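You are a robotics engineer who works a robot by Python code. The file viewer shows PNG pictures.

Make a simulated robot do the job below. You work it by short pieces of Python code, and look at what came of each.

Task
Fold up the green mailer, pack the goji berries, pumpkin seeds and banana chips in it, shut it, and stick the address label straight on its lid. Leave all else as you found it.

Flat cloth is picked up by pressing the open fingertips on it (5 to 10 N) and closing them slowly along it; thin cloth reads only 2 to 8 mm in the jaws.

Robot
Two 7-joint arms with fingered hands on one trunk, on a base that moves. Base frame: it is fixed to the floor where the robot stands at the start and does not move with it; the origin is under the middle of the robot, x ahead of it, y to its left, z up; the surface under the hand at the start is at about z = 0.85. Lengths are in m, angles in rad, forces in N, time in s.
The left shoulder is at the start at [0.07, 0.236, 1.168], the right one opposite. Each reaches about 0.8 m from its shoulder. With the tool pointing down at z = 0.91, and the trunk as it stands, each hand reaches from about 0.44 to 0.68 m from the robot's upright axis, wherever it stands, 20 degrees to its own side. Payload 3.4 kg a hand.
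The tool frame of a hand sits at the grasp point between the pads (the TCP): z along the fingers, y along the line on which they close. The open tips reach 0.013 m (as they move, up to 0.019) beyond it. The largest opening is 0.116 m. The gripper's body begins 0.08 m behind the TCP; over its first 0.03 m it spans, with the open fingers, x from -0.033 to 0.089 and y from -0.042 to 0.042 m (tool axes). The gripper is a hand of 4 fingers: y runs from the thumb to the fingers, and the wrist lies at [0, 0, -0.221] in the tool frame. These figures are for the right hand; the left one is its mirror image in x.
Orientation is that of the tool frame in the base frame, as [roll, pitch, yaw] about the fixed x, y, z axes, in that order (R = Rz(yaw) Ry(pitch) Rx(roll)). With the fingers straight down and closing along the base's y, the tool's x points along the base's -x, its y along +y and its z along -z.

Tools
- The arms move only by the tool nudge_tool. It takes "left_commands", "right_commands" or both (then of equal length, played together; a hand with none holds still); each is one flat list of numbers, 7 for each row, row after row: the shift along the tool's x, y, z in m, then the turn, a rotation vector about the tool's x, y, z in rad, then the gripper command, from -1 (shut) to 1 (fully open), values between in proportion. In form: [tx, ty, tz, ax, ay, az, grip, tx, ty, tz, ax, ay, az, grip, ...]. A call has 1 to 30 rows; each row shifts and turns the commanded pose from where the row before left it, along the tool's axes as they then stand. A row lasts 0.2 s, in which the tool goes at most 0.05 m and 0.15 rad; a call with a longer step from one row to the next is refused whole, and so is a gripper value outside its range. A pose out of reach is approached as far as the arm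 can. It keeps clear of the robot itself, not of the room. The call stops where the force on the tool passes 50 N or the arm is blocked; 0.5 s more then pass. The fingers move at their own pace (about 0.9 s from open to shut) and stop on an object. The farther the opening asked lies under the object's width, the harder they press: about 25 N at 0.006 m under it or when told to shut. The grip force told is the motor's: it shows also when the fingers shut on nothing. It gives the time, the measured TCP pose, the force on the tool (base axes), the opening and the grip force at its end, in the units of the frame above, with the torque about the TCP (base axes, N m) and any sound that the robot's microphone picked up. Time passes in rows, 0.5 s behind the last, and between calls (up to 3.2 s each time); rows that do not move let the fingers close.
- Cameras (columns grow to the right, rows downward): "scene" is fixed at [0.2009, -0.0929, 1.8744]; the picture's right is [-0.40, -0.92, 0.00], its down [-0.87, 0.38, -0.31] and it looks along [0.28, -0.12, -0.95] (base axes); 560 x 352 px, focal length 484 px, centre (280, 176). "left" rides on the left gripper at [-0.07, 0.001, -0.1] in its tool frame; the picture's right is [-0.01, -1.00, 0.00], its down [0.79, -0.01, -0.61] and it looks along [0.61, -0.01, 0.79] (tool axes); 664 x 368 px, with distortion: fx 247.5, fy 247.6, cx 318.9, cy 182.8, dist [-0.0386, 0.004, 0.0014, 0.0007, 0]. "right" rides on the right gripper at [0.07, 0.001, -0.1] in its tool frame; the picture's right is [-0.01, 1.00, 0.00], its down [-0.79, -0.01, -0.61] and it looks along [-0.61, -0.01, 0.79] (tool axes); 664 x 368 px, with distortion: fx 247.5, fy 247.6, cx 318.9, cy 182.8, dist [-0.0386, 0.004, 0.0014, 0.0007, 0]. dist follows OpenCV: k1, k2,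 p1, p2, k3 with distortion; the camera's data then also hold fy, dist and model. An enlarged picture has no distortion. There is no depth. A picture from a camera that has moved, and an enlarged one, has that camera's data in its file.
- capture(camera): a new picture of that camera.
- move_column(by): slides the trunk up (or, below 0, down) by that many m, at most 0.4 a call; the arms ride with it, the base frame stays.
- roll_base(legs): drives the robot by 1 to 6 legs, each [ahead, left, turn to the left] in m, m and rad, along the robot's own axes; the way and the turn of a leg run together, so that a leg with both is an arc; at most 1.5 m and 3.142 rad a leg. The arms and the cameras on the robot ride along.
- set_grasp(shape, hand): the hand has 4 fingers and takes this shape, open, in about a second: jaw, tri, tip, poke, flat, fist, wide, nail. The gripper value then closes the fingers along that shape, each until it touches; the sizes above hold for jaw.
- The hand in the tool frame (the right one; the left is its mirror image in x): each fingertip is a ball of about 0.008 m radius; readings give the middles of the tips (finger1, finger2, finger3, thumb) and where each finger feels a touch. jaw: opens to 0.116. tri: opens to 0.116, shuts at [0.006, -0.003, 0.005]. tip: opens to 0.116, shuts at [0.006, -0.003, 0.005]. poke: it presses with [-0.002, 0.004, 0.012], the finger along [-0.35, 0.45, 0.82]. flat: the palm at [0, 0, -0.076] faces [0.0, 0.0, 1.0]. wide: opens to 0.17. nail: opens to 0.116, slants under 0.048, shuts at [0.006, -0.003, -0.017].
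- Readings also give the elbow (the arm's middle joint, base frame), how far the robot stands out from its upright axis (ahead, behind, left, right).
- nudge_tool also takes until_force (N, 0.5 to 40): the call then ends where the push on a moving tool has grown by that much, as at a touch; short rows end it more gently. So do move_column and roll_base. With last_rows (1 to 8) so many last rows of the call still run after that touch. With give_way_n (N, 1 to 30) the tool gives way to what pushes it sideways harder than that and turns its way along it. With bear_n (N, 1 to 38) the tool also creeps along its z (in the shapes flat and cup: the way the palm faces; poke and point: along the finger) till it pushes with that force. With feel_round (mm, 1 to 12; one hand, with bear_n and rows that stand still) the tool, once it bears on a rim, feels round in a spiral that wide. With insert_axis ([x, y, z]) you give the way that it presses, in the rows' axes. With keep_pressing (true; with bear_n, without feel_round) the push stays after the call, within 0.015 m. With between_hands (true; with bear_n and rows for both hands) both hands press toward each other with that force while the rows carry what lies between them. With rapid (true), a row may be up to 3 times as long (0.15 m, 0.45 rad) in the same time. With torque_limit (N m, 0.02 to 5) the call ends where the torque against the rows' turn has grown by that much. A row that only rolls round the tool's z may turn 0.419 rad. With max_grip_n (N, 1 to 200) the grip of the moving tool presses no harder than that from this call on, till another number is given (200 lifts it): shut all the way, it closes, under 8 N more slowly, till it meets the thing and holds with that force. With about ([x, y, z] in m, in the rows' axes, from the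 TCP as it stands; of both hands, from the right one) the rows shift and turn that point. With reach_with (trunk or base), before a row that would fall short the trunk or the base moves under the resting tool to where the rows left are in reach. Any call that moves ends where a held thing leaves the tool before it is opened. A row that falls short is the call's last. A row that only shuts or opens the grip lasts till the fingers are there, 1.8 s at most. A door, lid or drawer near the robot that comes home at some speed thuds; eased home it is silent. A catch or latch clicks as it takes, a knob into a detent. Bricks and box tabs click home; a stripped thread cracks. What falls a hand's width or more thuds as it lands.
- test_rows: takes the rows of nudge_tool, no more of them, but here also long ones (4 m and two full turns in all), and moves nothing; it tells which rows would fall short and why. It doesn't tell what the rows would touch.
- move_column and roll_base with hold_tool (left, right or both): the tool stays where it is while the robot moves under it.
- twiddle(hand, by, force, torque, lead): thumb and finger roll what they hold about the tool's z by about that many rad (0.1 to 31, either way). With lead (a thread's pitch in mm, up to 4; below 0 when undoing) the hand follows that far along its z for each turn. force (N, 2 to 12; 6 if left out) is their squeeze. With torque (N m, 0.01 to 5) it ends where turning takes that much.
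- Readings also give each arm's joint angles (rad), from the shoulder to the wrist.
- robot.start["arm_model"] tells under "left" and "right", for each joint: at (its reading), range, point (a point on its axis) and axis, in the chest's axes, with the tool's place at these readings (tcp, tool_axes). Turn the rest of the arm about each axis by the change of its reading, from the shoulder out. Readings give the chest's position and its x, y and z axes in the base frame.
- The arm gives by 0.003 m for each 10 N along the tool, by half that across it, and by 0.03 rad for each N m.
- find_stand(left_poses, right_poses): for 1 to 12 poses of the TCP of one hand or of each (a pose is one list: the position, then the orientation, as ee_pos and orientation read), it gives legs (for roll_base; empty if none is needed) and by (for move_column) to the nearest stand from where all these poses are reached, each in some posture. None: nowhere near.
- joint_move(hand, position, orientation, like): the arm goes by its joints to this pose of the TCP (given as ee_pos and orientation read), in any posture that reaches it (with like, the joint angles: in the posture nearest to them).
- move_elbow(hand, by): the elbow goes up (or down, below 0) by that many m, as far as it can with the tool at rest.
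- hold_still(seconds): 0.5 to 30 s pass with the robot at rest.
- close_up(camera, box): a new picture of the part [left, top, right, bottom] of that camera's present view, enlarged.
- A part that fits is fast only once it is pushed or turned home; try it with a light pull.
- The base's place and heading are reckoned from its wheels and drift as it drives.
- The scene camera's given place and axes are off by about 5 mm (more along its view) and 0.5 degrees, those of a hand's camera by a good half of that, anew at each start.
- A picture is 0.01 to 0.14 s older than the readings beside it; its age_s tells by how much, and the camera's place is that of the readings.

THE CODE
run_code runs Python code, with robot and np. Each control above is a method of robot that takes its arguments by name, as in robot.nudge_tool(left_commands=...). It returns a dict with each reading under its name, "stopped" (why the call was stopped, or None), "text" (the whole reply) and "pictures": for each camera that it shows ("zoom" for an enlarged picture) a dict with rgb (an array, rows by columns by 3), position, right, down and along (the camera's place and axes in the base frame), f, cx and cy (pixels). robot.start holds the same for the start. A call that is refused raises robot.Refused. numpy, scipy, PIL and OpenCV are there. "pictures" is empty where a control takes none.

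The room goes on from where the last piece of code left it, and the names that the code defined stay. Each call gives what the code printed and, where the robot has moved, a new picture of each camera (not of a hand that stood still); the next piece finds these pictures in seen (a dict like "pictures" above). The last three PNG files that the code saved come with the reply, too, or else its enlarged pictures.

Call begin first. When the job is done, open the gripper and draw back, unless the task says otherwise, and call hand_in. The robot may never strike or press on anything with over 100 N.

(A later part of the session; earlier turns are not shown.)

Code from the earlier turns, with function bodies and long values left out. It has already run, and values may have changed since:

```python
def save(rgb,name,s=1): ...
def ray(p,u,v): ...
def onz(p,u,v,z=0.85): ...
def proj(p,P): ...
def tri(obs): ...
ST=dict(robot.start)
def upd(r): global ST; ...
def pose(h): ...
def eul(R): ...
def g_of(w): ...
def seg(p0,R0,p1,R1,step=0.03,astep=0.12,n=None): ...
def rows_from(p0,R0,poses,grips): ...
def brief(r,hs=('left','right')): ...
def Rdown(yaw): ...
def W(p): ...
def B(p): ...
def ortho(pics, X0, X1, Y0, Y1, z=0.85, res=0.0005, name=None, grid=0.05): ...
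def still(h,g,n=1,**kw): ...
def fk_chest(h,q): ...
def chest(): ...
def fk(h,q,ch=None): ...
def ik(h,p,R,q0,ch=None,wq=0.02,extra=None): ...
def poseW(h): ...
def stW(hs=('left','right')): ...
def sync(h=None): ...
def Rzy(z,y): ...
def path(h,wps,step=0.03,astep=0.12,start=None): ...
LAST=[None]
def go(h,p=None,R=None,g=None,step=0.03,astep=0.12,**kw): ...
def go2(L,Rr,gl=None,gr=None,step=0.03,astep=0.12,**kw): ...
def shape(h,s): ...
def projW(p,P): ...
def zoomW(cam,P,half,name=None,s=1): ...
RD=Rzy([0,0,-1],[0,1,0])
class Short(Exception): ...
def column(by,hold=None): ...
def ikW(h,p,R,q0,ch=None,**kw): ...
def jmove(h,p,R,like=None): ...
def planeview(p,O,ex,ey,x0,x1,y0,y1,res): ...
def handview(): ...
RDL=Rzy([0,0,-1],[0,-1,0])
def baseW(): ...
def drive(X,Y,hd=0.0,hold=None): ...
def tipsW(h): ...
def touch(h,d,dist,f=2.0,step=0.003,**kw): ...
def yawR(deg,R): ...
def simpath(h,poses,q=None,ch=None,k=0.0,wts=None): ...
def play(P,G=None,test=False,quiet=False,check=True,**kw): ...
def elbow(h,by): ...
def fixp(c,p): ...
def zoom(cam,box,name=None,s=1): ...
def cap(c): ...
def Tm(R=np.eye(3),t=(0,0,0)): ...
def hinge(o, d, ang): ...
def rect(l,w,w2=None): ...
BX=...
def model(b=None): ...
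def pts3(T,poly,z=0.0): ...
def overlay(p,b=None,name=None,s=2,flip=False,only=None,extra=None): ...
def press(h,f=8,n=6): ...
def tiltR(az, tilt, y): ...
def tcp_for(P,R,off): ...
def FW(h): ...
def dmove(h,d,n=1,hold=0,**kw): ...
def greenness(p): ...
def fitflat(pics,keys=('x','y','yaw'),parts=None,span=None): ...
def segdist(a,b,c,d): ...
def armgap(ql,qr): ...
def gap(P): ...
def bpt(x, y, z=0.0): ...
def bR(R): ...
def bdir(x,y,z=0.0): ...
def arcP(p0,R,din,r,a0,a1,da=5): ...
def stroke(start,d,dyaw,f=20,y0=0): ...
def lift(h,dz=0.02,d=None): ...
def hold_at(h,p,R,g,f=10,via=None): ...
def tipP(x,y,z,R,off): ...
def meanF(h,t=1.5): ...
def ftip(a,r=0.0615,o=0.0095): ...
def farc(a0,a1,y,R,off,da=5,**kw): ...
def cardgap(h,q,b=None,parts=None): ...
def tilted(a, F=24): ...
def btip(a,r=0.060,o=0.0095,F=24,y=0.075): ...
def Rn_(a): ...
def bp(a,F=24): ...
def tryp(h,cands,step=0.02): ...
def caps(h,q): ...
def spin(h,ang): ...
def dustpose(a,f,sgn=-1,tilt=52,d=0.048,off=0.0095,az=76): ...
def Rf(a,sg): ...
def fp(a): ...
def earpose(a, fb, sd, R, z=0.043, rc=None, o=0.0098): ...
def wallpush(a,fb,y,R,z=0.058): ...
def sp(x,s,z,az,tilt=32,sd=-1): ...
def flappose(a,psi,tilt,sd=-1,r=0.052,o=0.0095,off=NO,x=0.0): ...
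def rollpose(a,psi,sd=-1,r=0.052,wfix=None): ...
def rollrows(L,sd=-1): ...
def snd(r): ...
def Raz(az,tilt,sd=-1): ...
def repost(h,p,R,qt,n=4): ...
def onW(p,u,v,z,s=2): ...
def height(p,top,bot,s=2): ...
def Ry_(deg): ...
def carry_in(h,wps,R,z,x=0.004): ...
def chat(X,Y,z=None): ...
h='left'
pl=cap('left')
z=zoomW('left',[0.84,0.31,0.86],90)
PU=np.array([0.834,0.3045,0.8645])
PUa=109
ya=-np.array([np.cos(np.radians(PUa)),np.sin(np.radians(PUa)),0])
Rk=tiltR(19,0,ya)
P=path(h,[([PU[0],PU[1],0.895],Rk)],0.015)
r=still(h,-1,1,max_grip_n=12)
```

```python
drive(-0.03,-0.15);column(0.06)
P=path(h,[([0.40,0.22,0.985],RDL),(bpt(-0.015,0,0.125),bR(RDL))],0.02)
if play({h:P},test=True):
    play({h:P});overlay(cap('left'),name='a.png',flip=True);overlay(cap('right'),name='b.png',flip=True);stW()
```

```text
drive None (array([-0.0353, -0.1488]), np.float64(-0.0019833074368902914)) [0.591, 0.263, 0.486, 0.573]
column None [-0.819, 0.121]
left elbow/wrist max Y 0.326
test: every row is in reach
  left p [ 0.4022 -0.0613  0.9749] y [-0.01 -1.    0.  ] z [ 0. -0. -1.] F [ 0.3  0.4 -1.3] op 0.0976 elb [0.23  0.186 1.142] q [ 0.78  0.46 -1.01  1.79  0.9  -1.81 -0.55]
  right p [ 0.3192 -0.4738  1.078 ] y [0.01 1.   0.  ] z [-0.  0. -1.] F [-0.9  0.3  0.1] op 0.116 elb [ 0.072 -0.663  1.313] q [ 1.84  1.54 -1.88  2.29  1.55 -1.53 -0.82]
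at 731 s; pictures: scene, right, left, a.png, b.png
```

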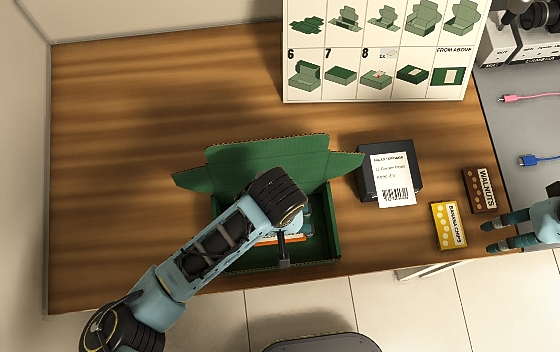

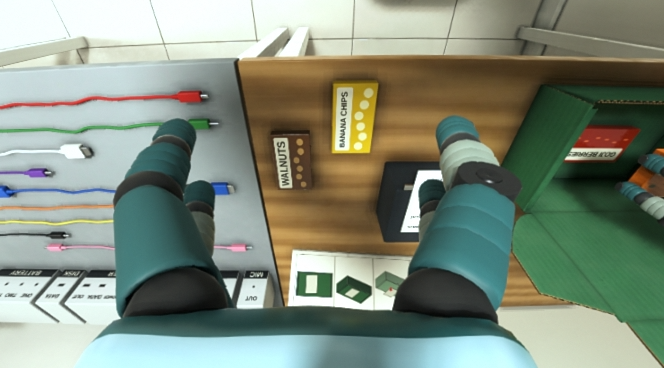

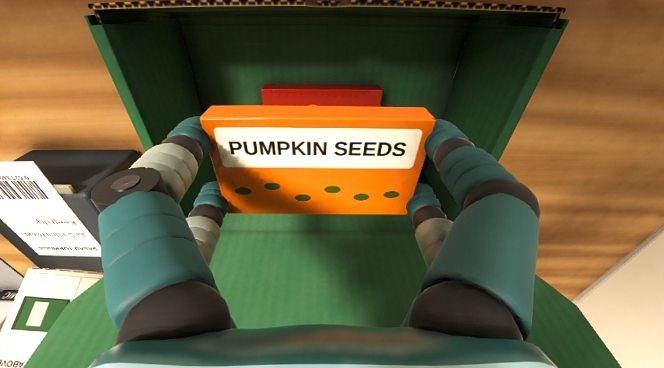

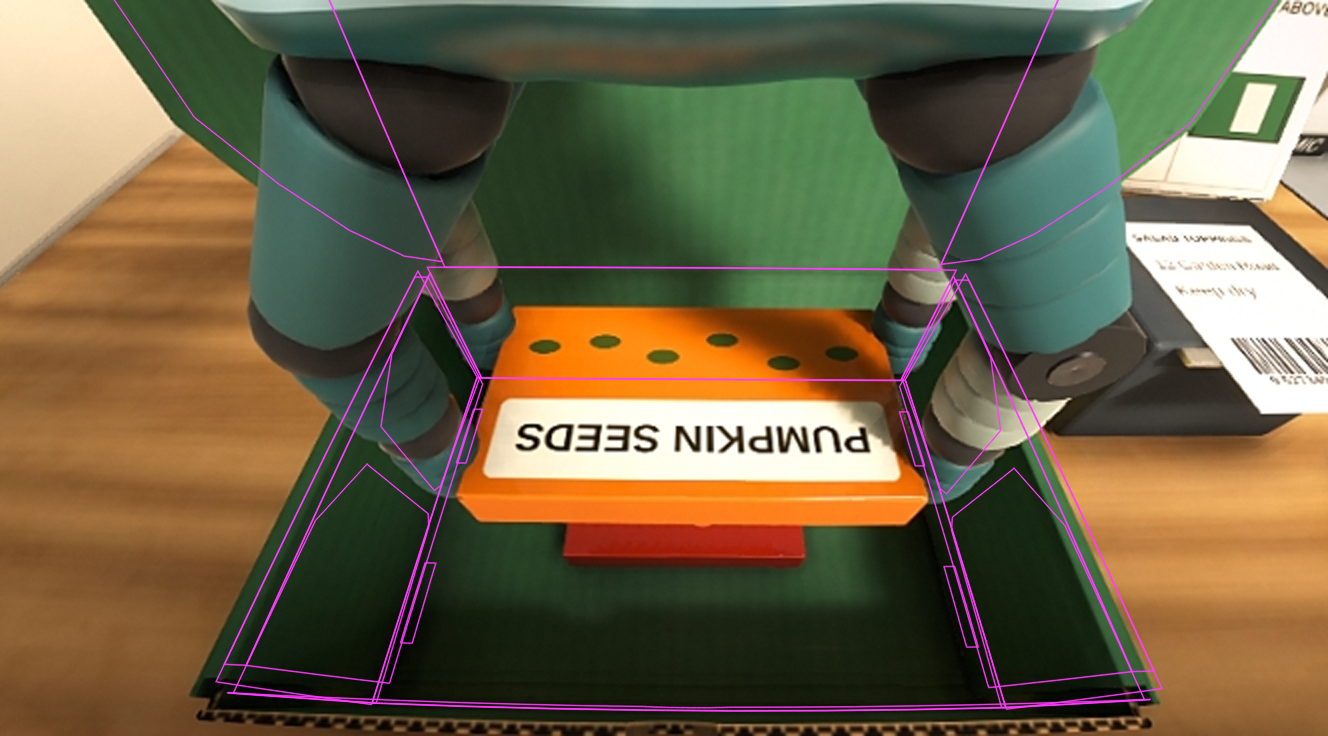

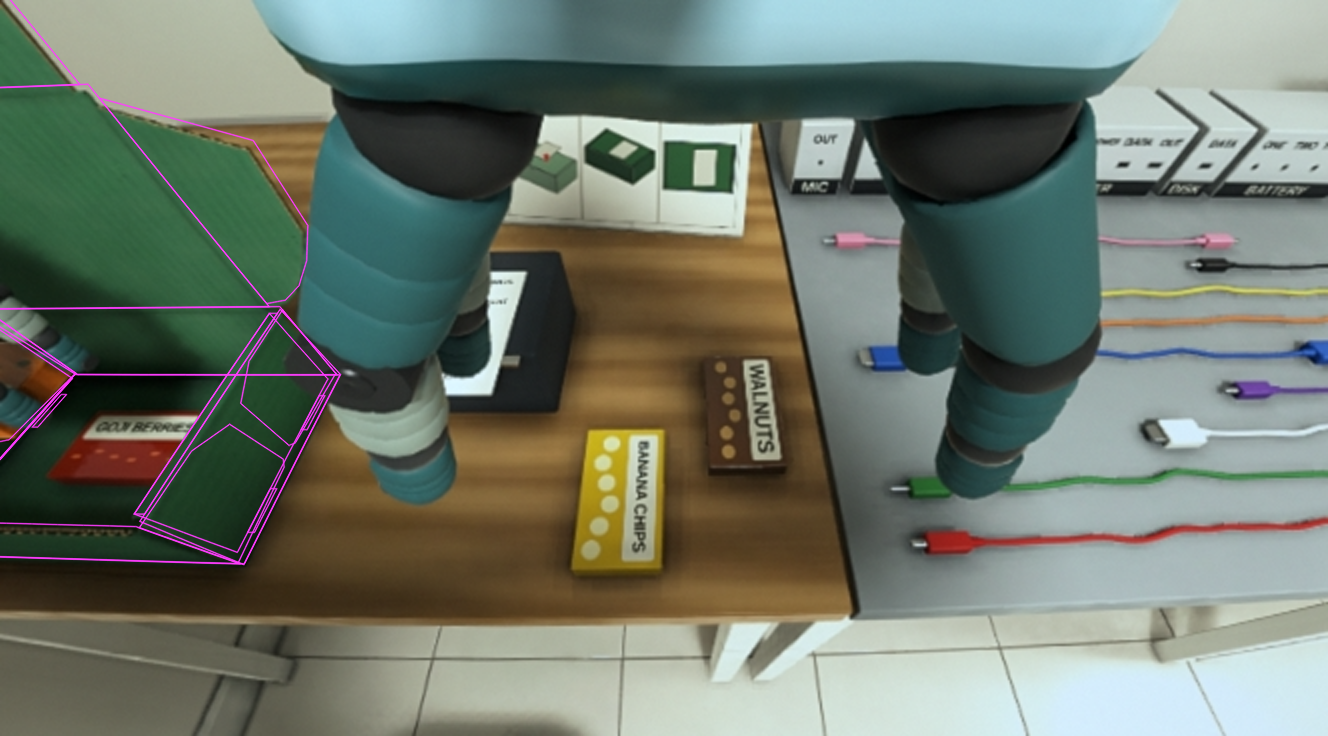

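```python
print(BX)
stW()
```

```text
{'x': 0.4195, 'y': -0.06, 'z': 0.8515, 'yaw': -0.7, 'F': 88, 'Bk': 87, 'lid': -1, 'tuck': 0, 'dL': 0, 'dR': 0, 'eFL': 90, 'eFR': 90, 'eBL': 90, 'eBR': 90, 'sL': 90, 'sR': 90, 'rL': 90, 'rR': 90, 'iL': 90, 'iR': 90, 'pitch': 0, 'roll': 0}
  left p [ 0.4022 -0.0613  0.9749] y [-0.01 -1.    0.  ] z [ 0. -0. -1.] F [ 0.3  0.4 -1.3] op 0.0976 elb [0.23  0.186 1.142] q [ 0.78  0.46 -1.01  1.79  0.9  -1.81 -0.55]
  right p [ 0.3192 -0.4738  1.078 ] y [0.01 1.   0.  ] z [-0.  0. -1.] F [-0.9  0.3  0.1] op 0.116 elb [ 0.072 -0.663  1.313] q [ 1.84  1.54 -1.88  2.29  1.55 -1.53 -0.82]
at 731 s; pictures: none, as the robot has not moved
```

```python
p=cap('left');overlay(p,dict(x=0.4165,y=-0.057),'a.png')
s=zoomW('scene',bpt(0,0,0.05),90,'b.png',1)
```

```text
at 731 s; pictures: a.png, b.png
```

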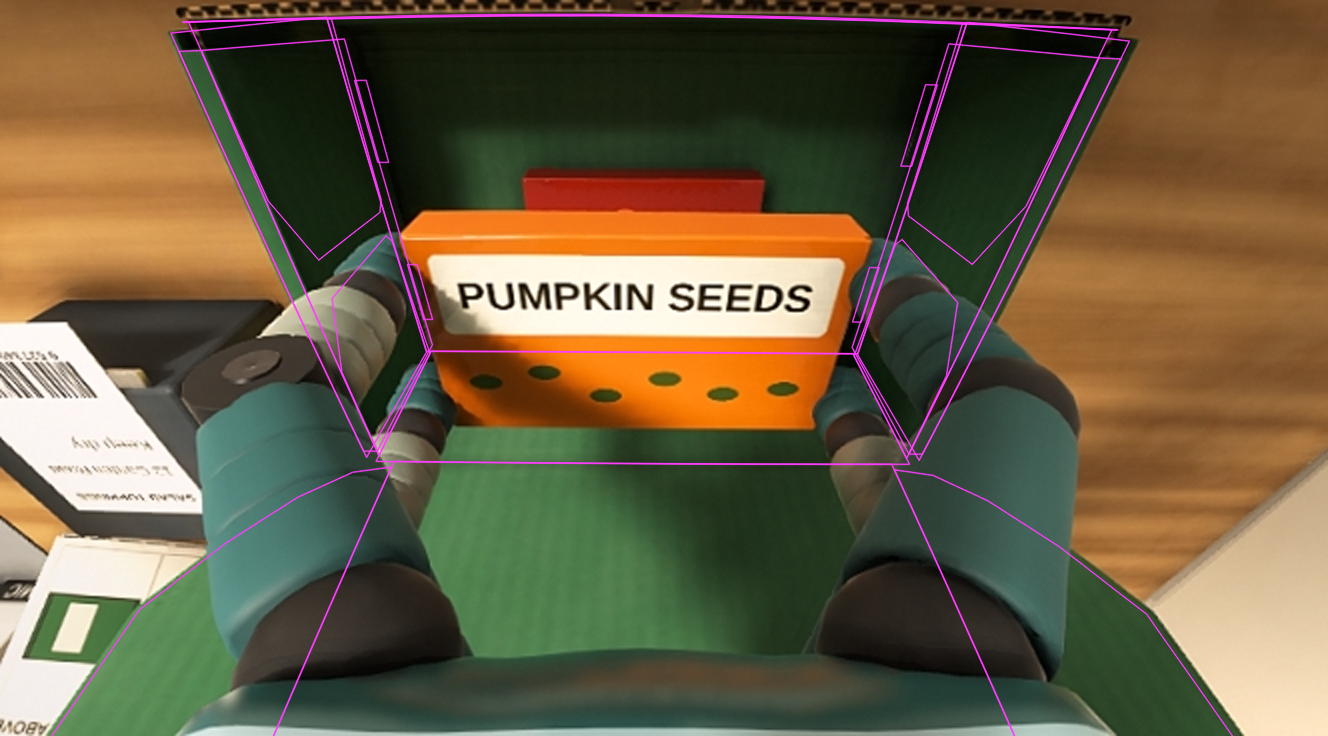

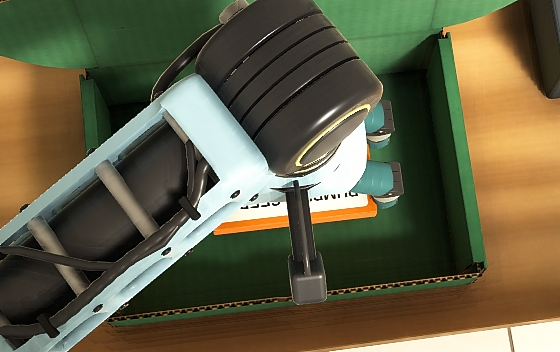

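```python
BX['x']=0.4165;BX['y']=-0.057
R=bR(RDL)
h='left'
P=path(h,[(bpt(0.004,0,0.10),R),(bpt(0.004,0,0.045),R)],0.015)
print(play({h:P},test=True))
play({h:P})
touch(h,[0,0,-1],0.025,2.5,step=0.002,quiet=True);stW([h])
```

```text
left elbow/wrist max Y 0.183
test: every row is in reach
True
  left p [ 0.4186 -0.0573  0.882 ] y [-0.01 -1.    0.  ] z [ 0. -0. -1.] F [-0.4 -0.8  0.1] op 0.0974 elb [0.216 0.172 1.124] q [ 0.7   0.42 -1.09  1.54  0.8  -1.58 -0.66]
at 735 s; pictures: scene, left
```

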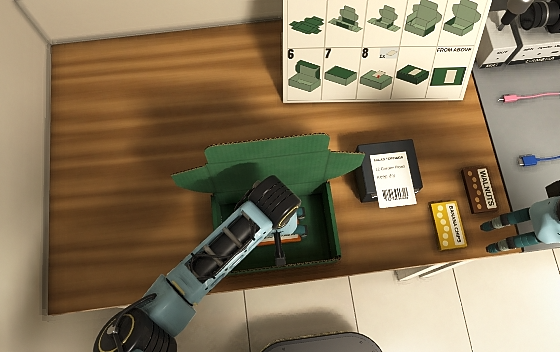

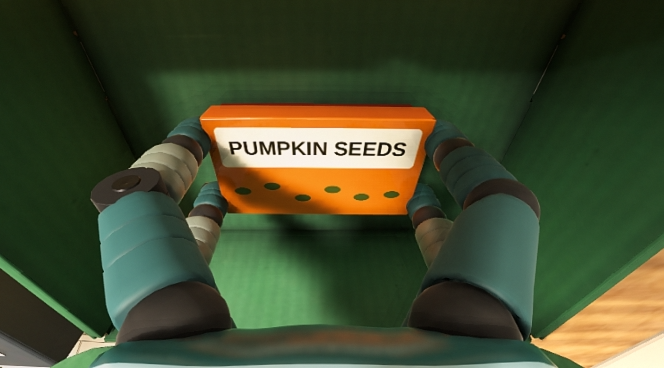

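```python
still('left',1,2);sync('left')
P=path('left',[(bpt(0.002,0,0.10),None),(bpt(-0.015,0,0.15),None)],0.02)
play({'left':P});stW(['left'])
p=cap('left');overlay(p,None,'a.png')
```

```text
left p [ 0.4022 -0.0561  0.9998] y [-0.01 -1.   -0.  ] z [ 0.  0. -1.] F [-0.3  0.4  0.1] op 0.1159 elb [0.237 0.195 1.154] q [ 0.84  0.5  -1.02  1.83  0.98 -1.84 -0.51]
at 738 s; pictures: scene, left, a.png
```

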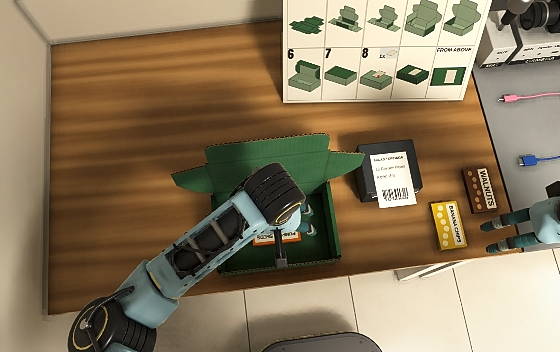

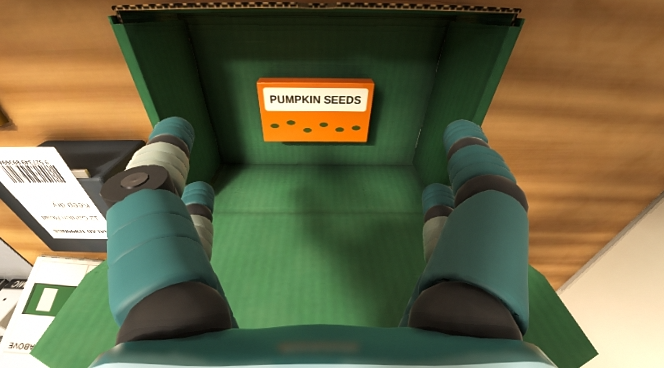

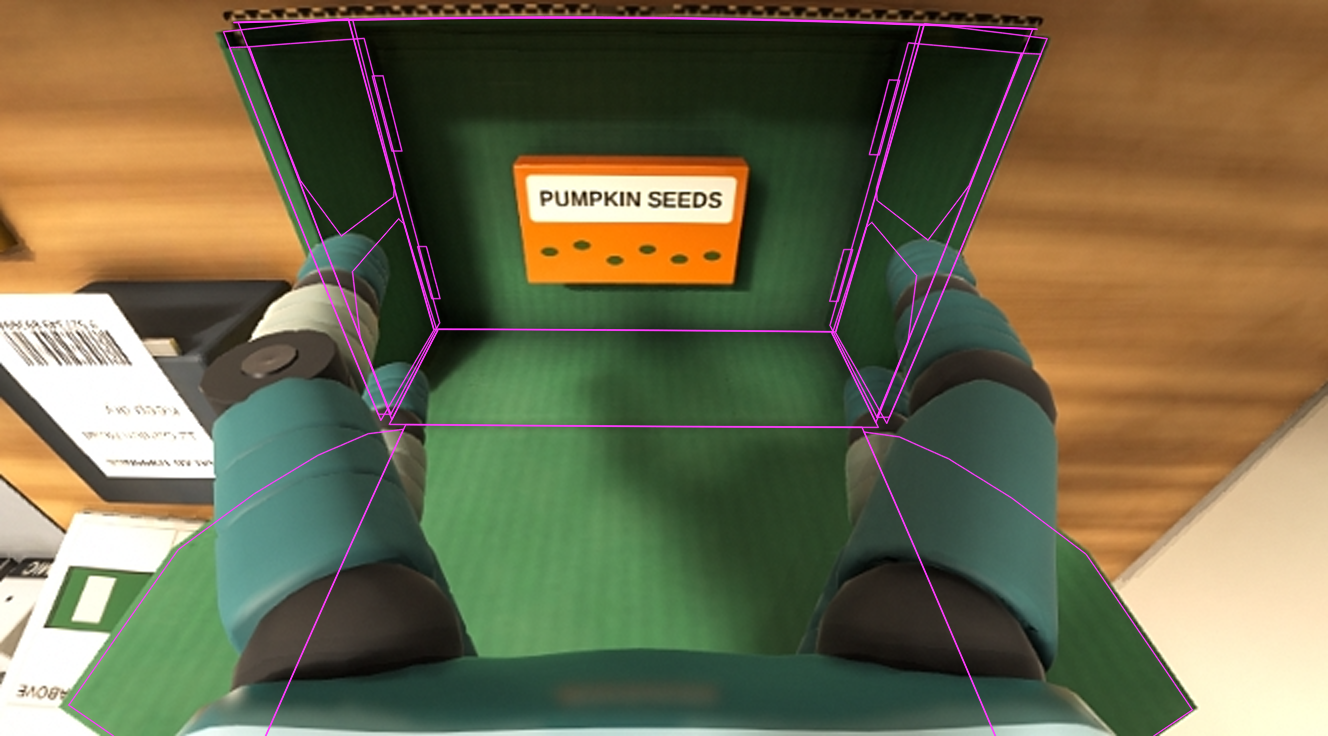

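```python
P=path('left',[((0.385,-0.03,1.02),None),((0.385,0.14,1.02),None)],0.03)
print(play({'left':P},test=True)); play({'left':P})
for deg in (0,180):
    R=Ry_(deg);print(deg,R.round(2).tolist())
    P=path('right',[((0.385,-0.426,1.02),R),((0.385,-0.426,0.865),R)],0.03)
    o=simpath('right',P,k=0.1);print(len(P),np.round(o[-1][0],2),np.round(o[-1][1][3],3))
    play({'right':P[:30]},test=True)
stW()
```

```text
left elbow/wrist max Y 0.325
test: every row is in reach
True
0 [[-0.0, 1.0, 0.0], [1.0, 0.0, 0.0], [0.0, 0.0, -1.0]]
20 [ 1.12  1.02 -1.72  1.74  1.21 -1.09  0.83] [ 0.186 -0.603  1.235]
test: every row is in reach
180 [[-0.0, -1.0, 0.0], [-1.0, 0.0, 0.0], [-0.0, 0.0, -1.0]]
20 [ 1.14  1.01 -1.75  1.74  1.22 -1.08 -2.31] [ 0.188 -0.603  1.238]
test: every row is in reach
  left p [0.3845 0.1413 1.0207] y [-0.01 -1.   -0.  ] z [ 0.  0. -1.] F [-0.5 -0.2  0.4] op 0.1159 elb [0.141 0.331 1.238] q [ 0.8   1.17 -0.92  2.03  1.29 -1.62 -0.83]
  right p [ 0.3181 -0.4737  1.0795] y [0.01 1.   0.  ] z [-0.  0. -1.] F [ 0.6 -0.   0.2] op 0.116 elb [ 0.075 -0.66   1.311] q [ 1.84  1.54 -1.87  2.29  1.55 -1.54 -0.82]
at 741 s; pictures: scene, left
```

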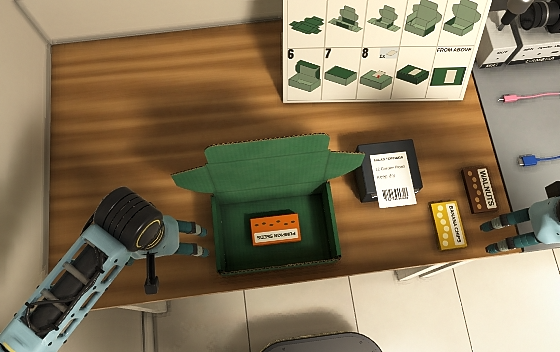

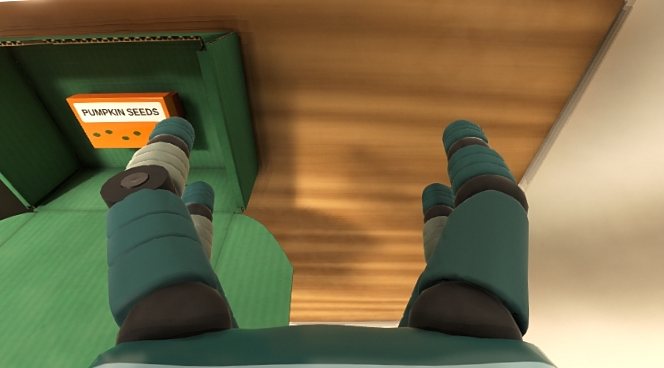

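```python
P=path('right',[((0.385,-0.426,1.0),Ry_(0)),((0.385,-0.426,0.94),Ry_(0))],0.03)
play({'right':P});stW(['right'])
p=cap('right');save(p['rgb'],'a.png',2)
o=ortho([p],0.30,0.52,-0.56,-0.34,z=0.864,res=0.0004,name='b.png',grid=0.02)
```

```text
right p [ 0.3867 -0.4246  0.9373] y [ 1. -0.  0.] z [ 0. -0. -1.] F [0.2 0.1 0.6] op 0.116 elb [ 0.185 -0.616  1.291] q [ 1.51  1.09 -2.    1.92  1.37 -1.14  0.88]
at 745 s; pictures: scene, right, a.png, b.png
```

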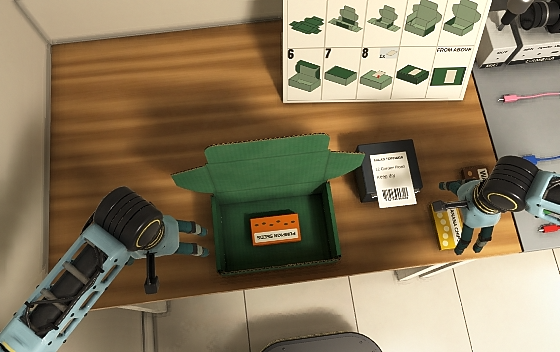

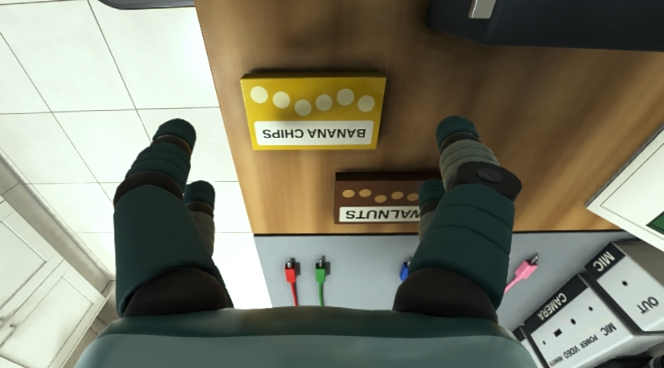

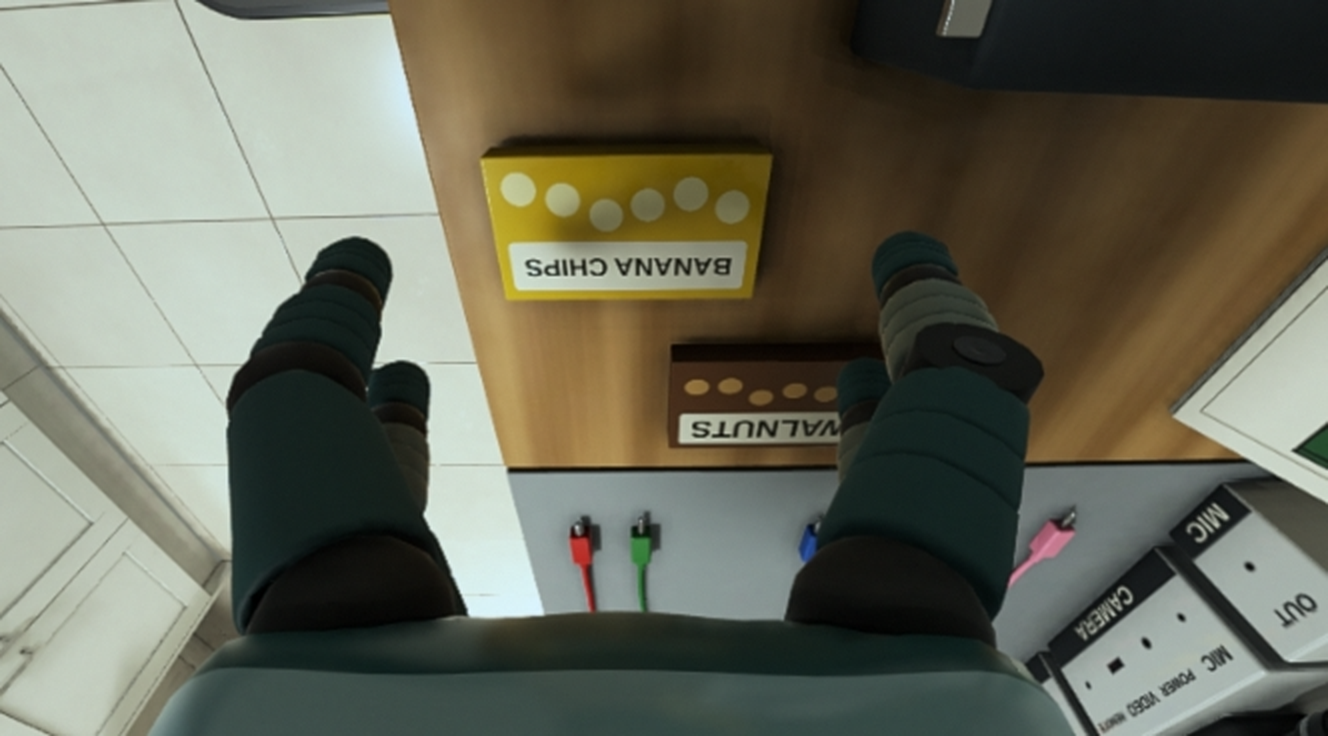

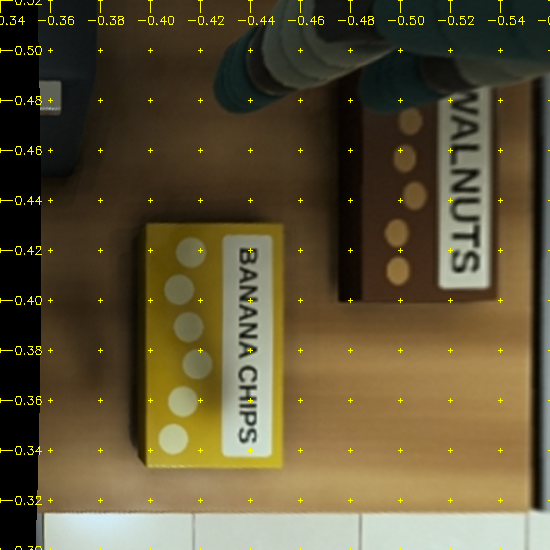

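```python
h='right'
go(h,(0.382,-0.426,0.90),step=0.02)
r=go(h,(0.382,-0.426,0.866),step=0.005,until_force=3);stW([h]);print(r['stopped'])
if r['stopped'] is None:
    still(h,-1,2,max_grip_n=12);stW([h]);print(tipsW(h))
```

```text
right p [ 0.3814 -0.4253  0.864 ] y [ 1. -0.  0.] z [ 0. -0. -1.] F [ 0.1  0.2 -0.7] op 0.116 elb [ 0.206 -0.599  1.265] q [ 1.36  0.98 -2.05  1.76  1.28 -0.96  0.9 ]
None
  right p [ 0.3813 -0.4252  0.8639] y [ 1. -0.  0.] z [ 0. -0. -1.] F [ 0.3  0.3 -0.5] op 0.1011 elb [ 0.203 -0.597  1.268] q [ 1.36  0.98 -2.05  1.76  1.28 -0.96  0.9 ]
[[ 0.4396 -0.4055  0.8591]
 [ 0.4394 -0.4435  0.8596]
 [ 0.3243 -0.444   0.8597]
 [ 0.3231 -0.4064  0.8577]]
at 749 s; pictures: scene, right
```

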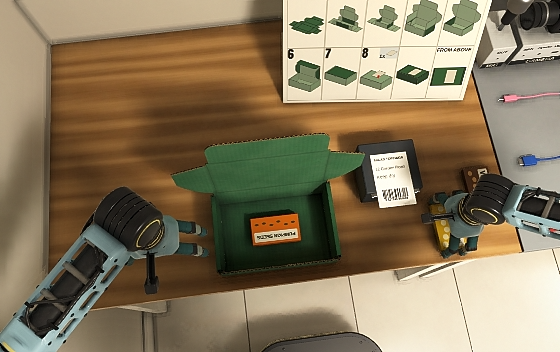

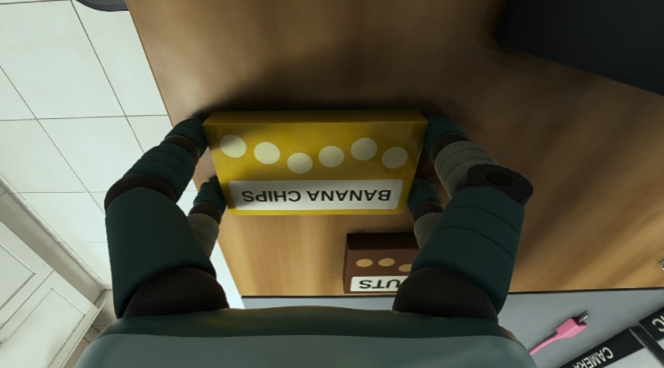

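```python
r=still('right',-1,3,max_grip_n=12);print('\n'.join(l for l in r['text'].split('\n') if l.startswith('right')))
```

```text
right_ee_pos: [0.252, -0.5125, 0.864]
right_orientation: [3.138, 0.003, 1.296]
right_wrist_force: [0.3, 0.3, 0.3]
right_mean force: [-0.27, -0.04, -0.09]
right_torque: [0.02, 0.01, -0.01]
right_opening: 0.0963
right_gripper_force: 12.3
right_shape: jaw
right_fingertips: [[0.0189, 0.0548, 0.0046], [-0.0186, 0.055, 0.0052], [-0.0193, -0.0551, 0.0053], [0.0175, -0.054, 0.0052]]
right_touch: [[0.0187, 0.0503, 0.0009], [-0.0189, 0.0494, 0.0014], [-0.0189, -0.0487, 0.0017], [0.0179, -0.0496, 0.002]]
right_joint angles: [1.361, 0.979, -2.047, 1.759, 1.283, -0.963, 0.901]
right_elbow: [0.0316, -0.6336, 1.2635]
right joints allow a turn about the tool's z of: [2.094, -3.84]
at 750 s; pictures: scene, right
```

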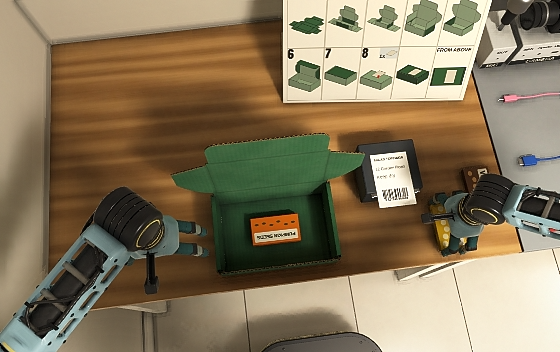

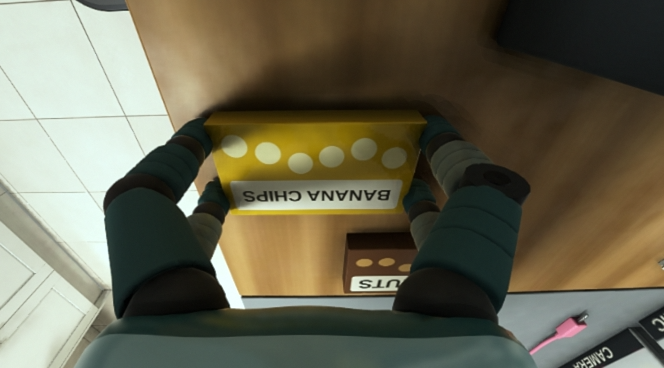

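```python
h='right';sync(h)
dmove(h,[0,0,0.03],4);go(h,(0.382,-0.426,0.985),step=0.02)
R=bR(RD)
P=path(h,[((0.385,-0.40,0.985),R),((0.39,-0.27,0.985),R),(bpt(-0.015,0,0.13),R)],0.02,0.1)
o=simpath(h,P,k=0.1);print(np.round(o[-1][0],2),len(P))
print('gap',gap({h:P}))
if play({h:P},test=True): play({h:P})
stW()
p=cap('right');overlay(p,None,'a.png')
```

```text
[ 1.27 -0.05 -1.56  1.26  1.28 -1.5  -0.24] 34
gap 0.093
test: every row is in reach
  left p [0.3849 0.1425 1.0201] y [-0.01 -1.   -0.  ] z [ 0.  0. -1.] F [-0.6 -0.1  0.6] op 0.1159 elb [0.144 0.333 1.238] q [ 0.81  1.18 -0.93  2.03  1.29 -1.61 -0.82]
  right p [ 0.4013 -0.0561  0.9814] y [ 0.01  1.   -0.  ] z [-0. -0. -1.] F [0.1 0.4 0.5] op 0.0967 elb [ 0.306 -0.339  1.281] q [ 1.48 -0.08 -1.81  1.26  1.56 -1.32 -0.21]
at 761 s; pictures: scene, right, a.png
```

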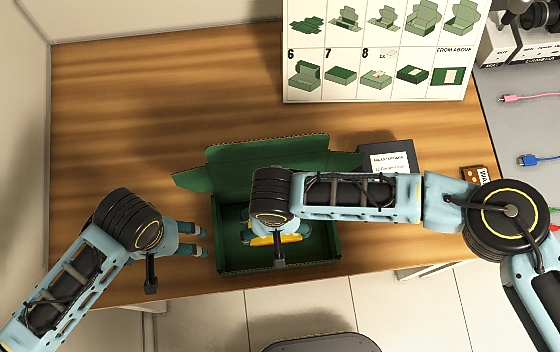

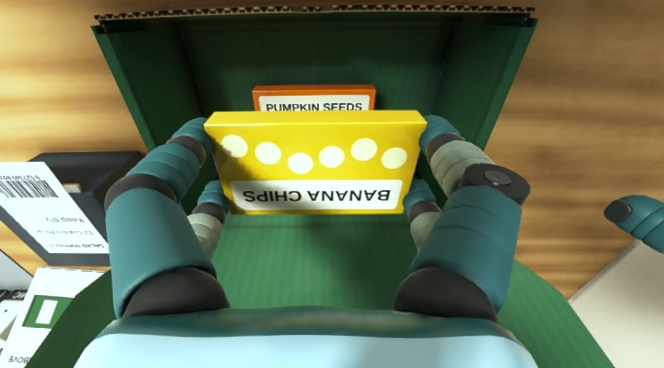

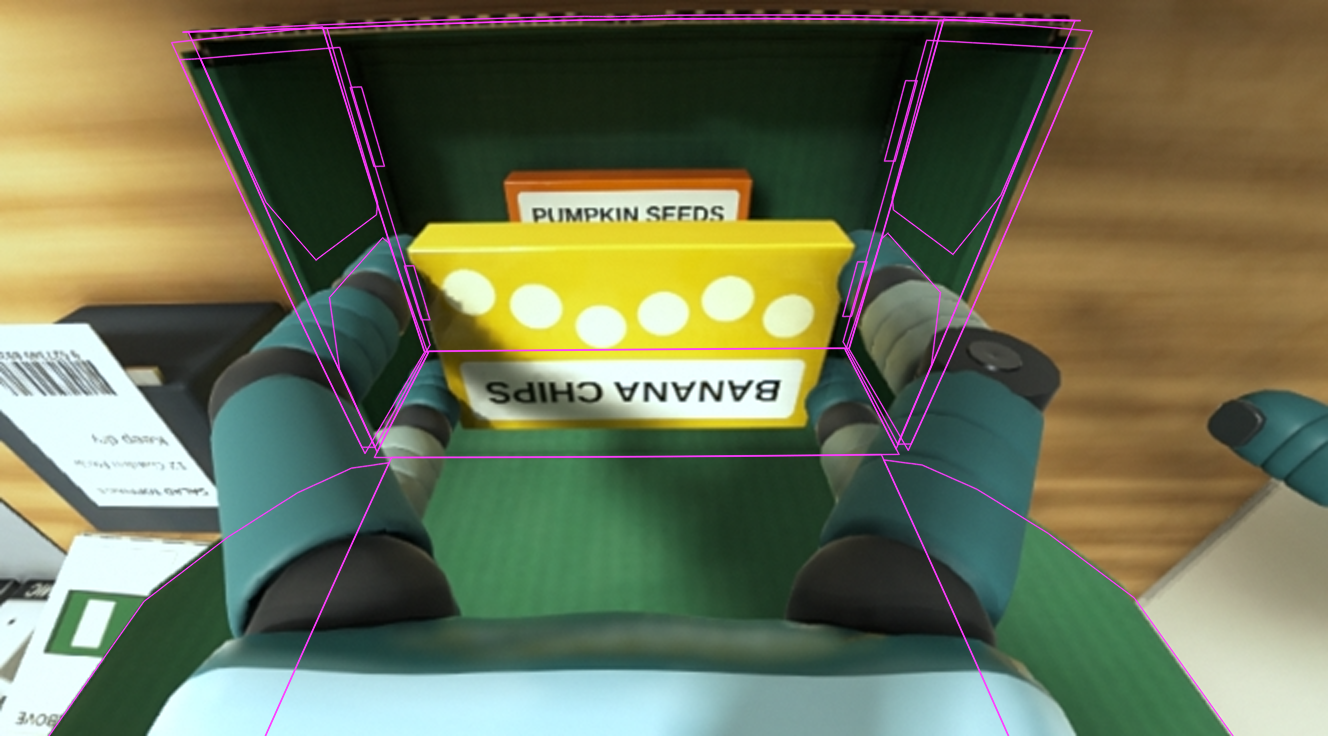

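```python
h='right';R=bR(RD)
P=path(h,[(bpt(0.002,-0.001,0.10),R),(bpt(0.002,-0.001,0.058),R)],0.015)
play({h:P})
r=touch(h,[0,0,-1],0.025,2.5,step=0.002,quiet=True);stW([h]);print(r['stopped'])
if r['stopped'] is not None and poseW(h)[0][2]<0.90:
    still(h,1,3);sync(h)
    play({h:path(h,[(bpt(0.002,0,0.10),None),(bpt(-0.015,0,0.15),None)],0.02)});stW([h])
    p=cap('right');overlay(p,None,'a.png')
```

```text
right p [ 0.4188 -0.0574  0.8968] y [0.01 1.   0.  ] z [-0.  0. -1.] F [ 0.1 -0.3 -0.1] op 0.0971 elb [ 0.291 -0.314  1.231] q [ 1.3  -0.17 -1.9   0.98  1.49 -1.19 -0.35]
stopped in row 9 (right hand): the force on the tool changed by as much as was asked; the commanded pose now lies on the row's line, as far along as the tool got
  right p [ 0.4016 -0.0569  0.9999] y [0.01 1.   0.  ] z [-0.  0. -1.] F [-0.9  0.2 -0.1] op 0.1149 elb [ 0.31  -0.342  1.289] q [ 1.5  -0.06 -1.78  1.29  1.56 -1.35 -0.2 ]
at 768 s; pictures: scene, right, a.png
```

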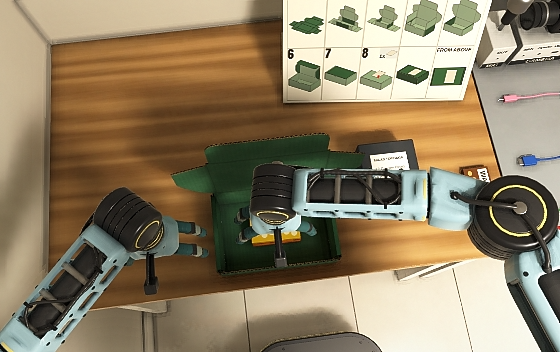

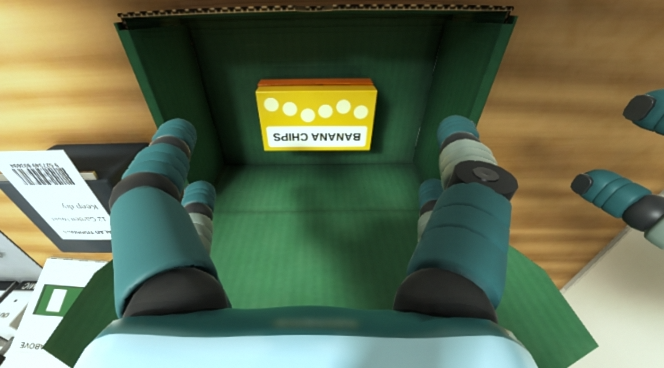

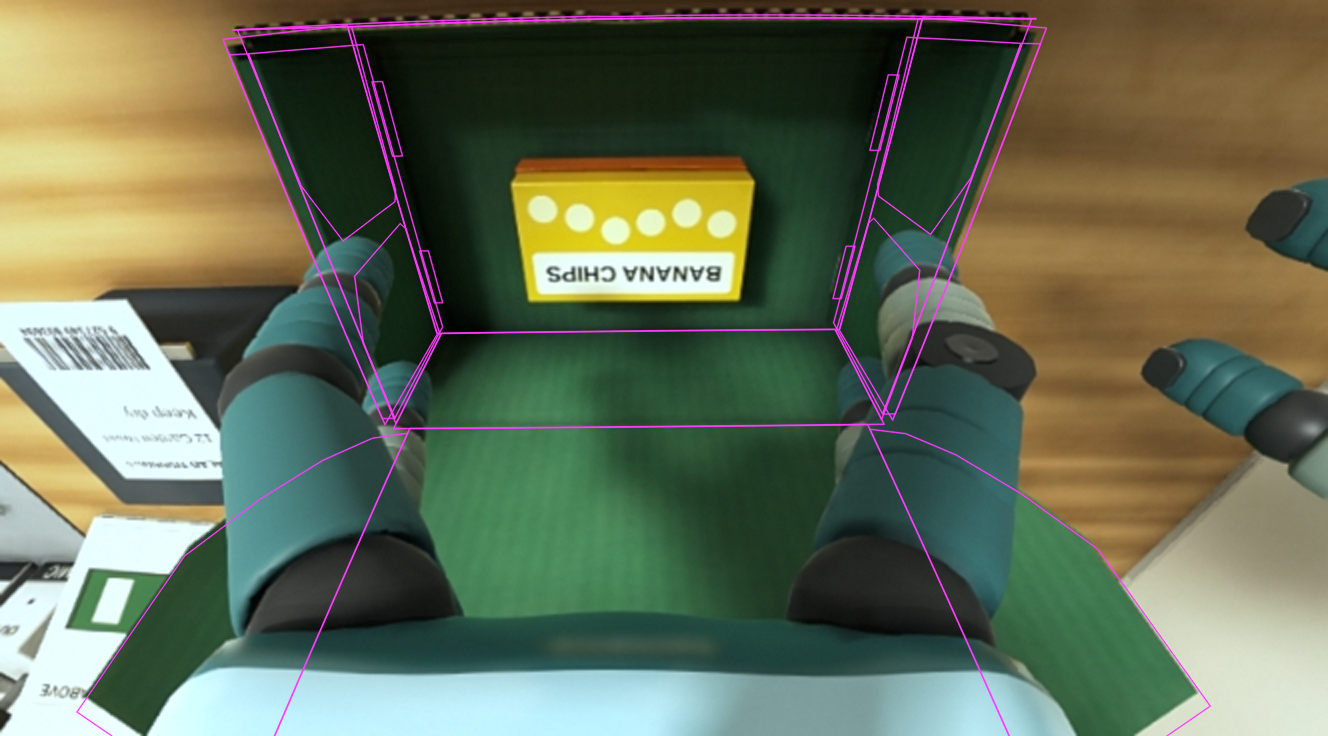

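```python
def tuckside(th,lid=None,d=0.043,y=-0.089,b=None):
    bb=dict(b or {});bb['tuck']=th
    if lid is not None: bb['lid']=lid
    T=model(bb)['tuck'][0];P=(T@np.array([d,y,0,1]))[:3]
    R=Rzy(T[:3,1],-T[:3,2]);return (tcp_for(P,R,[0,0,0.005]),R)
def frontpinch(h,lean=20,y=0.0,z=0.058,up=0.0):
    # hand leans to its own side, camera on that side
    sg=1 if h=='left' else -1
    T=model()['F'][0];P=(T@np.array([z,-y,0,1]))[:3]
    n=T[:3,2];u=T[:3,0];e=bdir([0,1,0]) if False else np.cross(u,n)
    ey=e*np.sign(e[1])
    zz=-u*np.cos(np.radians(lean))-sg*ey*np.sin(np.radians(lean))
    R=Rzy(zz,-n)
    return (tcp_for(P,R,[0,0,0.005])+np.array([0,0,up]),R)
pr,Rr=tuckside(0,y=-0.15)
Pr=path('right',[((0.39,-0.15,1.03),None),((0.40,-0.27,1.08),None),((0.45,-0.27,1.12),Rr),(pr,Rr),tuckside(0)])
Pr2=[tuckside(t) for t in np.arange(5,111,5)]
o=simpath('right',Pr+Pr2,k=0.1)
for i in list(range(0,len(o),5))+[len(o)-1]: print(i,np.round(o[i][0],2),np.round(o[i][1][3],3),np.round(o[i][1][5],3))
pl,Rl=frontpinch('left',y=0.0)
print(pl,Rl.round(2))
Pl=path('left',[((0.36,0.08,1.02),Rl),frontpinch('left',up=0.07),frontpinch('left')])
ol=simpath('left',Pl,k=0.1)
for i in list(range(0,len(ol),4))+[len(ol)-1]: print(i,np.round(ol[i][0],2),np.round(ol[i][1][3],3),np.round(ol[i][1][5],3))
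print([round(armgap(ol[-1][0],x[0]),3) for x in o[len(Pr):]])
print(cardgap('left',ol[-1][0],dict(tuck=90),['lid','tuck']))
```

```text
0 [ 1.51  0.04 -1.76  1.4   1.55 -1.37 -0.19] [ 0.312 -0.365  1.291] [ 0.399 -0.08   1.229]
5 [ 1.57  0.48 -1.69  1.8   1.54 -1.45 -0.23] [ 0.294 -0.483  1.309] [ 0.395 -0.198  1.271]
10 [ 1.53  0.75 -1.56  1.8   1.73 -1.51 -0.38] [ 0.257 -0.549  1.305] [ 0.435 -0.301  1.302]
15 [ 1.34  0.81 -1.38  1.53  2.07 -1.49 -0.37] [ 0.243 -0.562  1.271] [ 0.492 -0.386  1.27 ]
20 [ 1.11  0.86 -1.22  1.4   2.4  -1.41 -0.27] [ 0.219 -0.574  1.233] [ 0.499 -0.457  1.205]
25 [ 0.8   0.94 -1.05  1.45  2.73 -1.19 -0.16] [ 0.178 -0.589  1.197] [ 0.459 -0.491  1.133]
30 [ 0.87  0.63 -1.02  1.21  2.66 -1.11 -0.06] [ 0.227 -0.524  1.172] [ 0.507 -0.414  1.121]
35 [ 0.79  0.55 -0.94  1.28  2.52 -1.03 -0.25] [ 0.224 -0.507  1.153] [ 0.496 -0.373  1.12 ]
40 [ 0.68  0.54 -0.81  1.36  2.4  -1.03 -0.64] [ 0.206 -0.507  1.134] [ 0.479 -0.373  1.113]
45 [ 0.57  0.51 -0.71  1.4   2.29 -1.06 -1.05] [ 0.19  -0.5    1.116] [ 0.467 -0.373  1.099]
50 [ 0.5   0.45 -0.63  1.37  2.2  -1.11 -1.49] [ 0.18  -0.488  1.102] [ 0.462 -0.373  1.081]
54 [ 0.48  0.4  -0.57  1.32  2.15 -1.16 -1.87] [ 0.178 -0.475  1.095] [ 0.463 -0.373  1.066]
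[ 0.3368 -0.0543  0.9142] [[-0.02 -1.    0.03]
 [-0.94  0.01 -0.34]
 [ 0.34 -0.03 -0.94]]
0 [ 0.81  1.18 -0.94  2.05  1.29 -1.59 -0.92] [0.142 0.333 1.236] [0.378 0.14  1.241]
4 [ 0.76  1.25 -0.93  2.12  1.32 -1.44 -1.35] [0.127 0.341 1.245] [0.359 0.144 1.239]
8 [ 0.73  1.3  -0.92  2.15  1.4  -1.32 -1.82] [0.117 0.346 1.251] [0.35  0.151 1.235]
12 [ 0.7   1.3  -0.9   2.13  1.51 -1.27 -2.31] [0.115 0.346 1.249] [0.352 0.156 1.229]
16 [ 0.71  1.06 -0.99  2.18  1.3  -1.31 -2.18] [0.152 0.316 1.203] [0.34  0.075 1.206]
20 [ 0.66  0.87 -1.14  2.08  1.08 -1.25 -2.09] [0.17  0.28  1.163] [0.331 0.022 1.145]
21 [ 0.64  0.85 -1.17  2.03  1.05 -1.2  -2.12] [0.168 0.277 1.156] [0.331 0.022 1.122]
[np.float64(0.159), np.float64(0.157), np.float64(0.154), np.float64(0.151), np.float64(0.149), np.float64(0.147), np.float64(0.144), np.float64(0.142), np.float64(0.14), np.float64(0.138), np.float64(0.137), np.float64(0.135), np.float64(0.134), np.float64(0.133), np.float64(0.133), np.float64(0.131), np.float64(0.129), np.float64(0.128), np.float64(0.127), np.float64(0.126), np.float64(0.125), np.float64(0.125)]
(np.float64(0.057), 'tuck', 'wrist')
at 768 s; pictures: none, as the robot has not moved
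```

```python
pr,Rr=tuckside(0,y=-0.16)
Pr=path('right',[((0.39,-0.15,1.03),None),((0.40,-0.27,1.08),None),((0.45,-0.27,1.12),Rr),(pr,Rr)])
if play({'right':Pr},test=True): play({'right':Pr},{'right':g_of(0.05)},max_grip_n=200)
pl,Rl=frontpinch('left',y=0.0)
Pl=path('left',[((0.36,0.06,1.02),Rl),frontpinch('left',up=0.06)])
if play({'left':Pl},test=True): play({'left':Pl},{'left':g_of(0.04)},max_grip_n=200)
stW()
overlay(cap('right'),None,'a.png');overlay(cap('left'),None,'b.png');overlay(zoomW('scene',bpt(0,0,0.1),120),None,'c.png')
```

```text
test: every row is in reach
left elbow/wrist max Y 0.342
test: every row is in reach
  left p [ 0.3386 -0.054   0.9741] y [-1.    0.01 -0.04] z [ 0.03 -0.34 -0.94] F [-0.1 -0.1 -0.2] op 0.0402 elb [0.174 0.286 1.179] q [ 0.72  0.91 -1.11  2.16  1.15 -1.31 -2.05]
  right p [ 0.5105 -0.2242  1.1198] y [ 1.   -0.01 -0.07] z [ 0.01  1.   -0.  ] F [-0.8 -0.5 -0.8] op 0.0495 elb [ 0.212 -0.526  1.156] q [ 0.76  0.62 -0.81  1.2   2.5  -1.21  0.01]
at 779 s; pictures: scene, right, left, a.png, b.png, c.png
```

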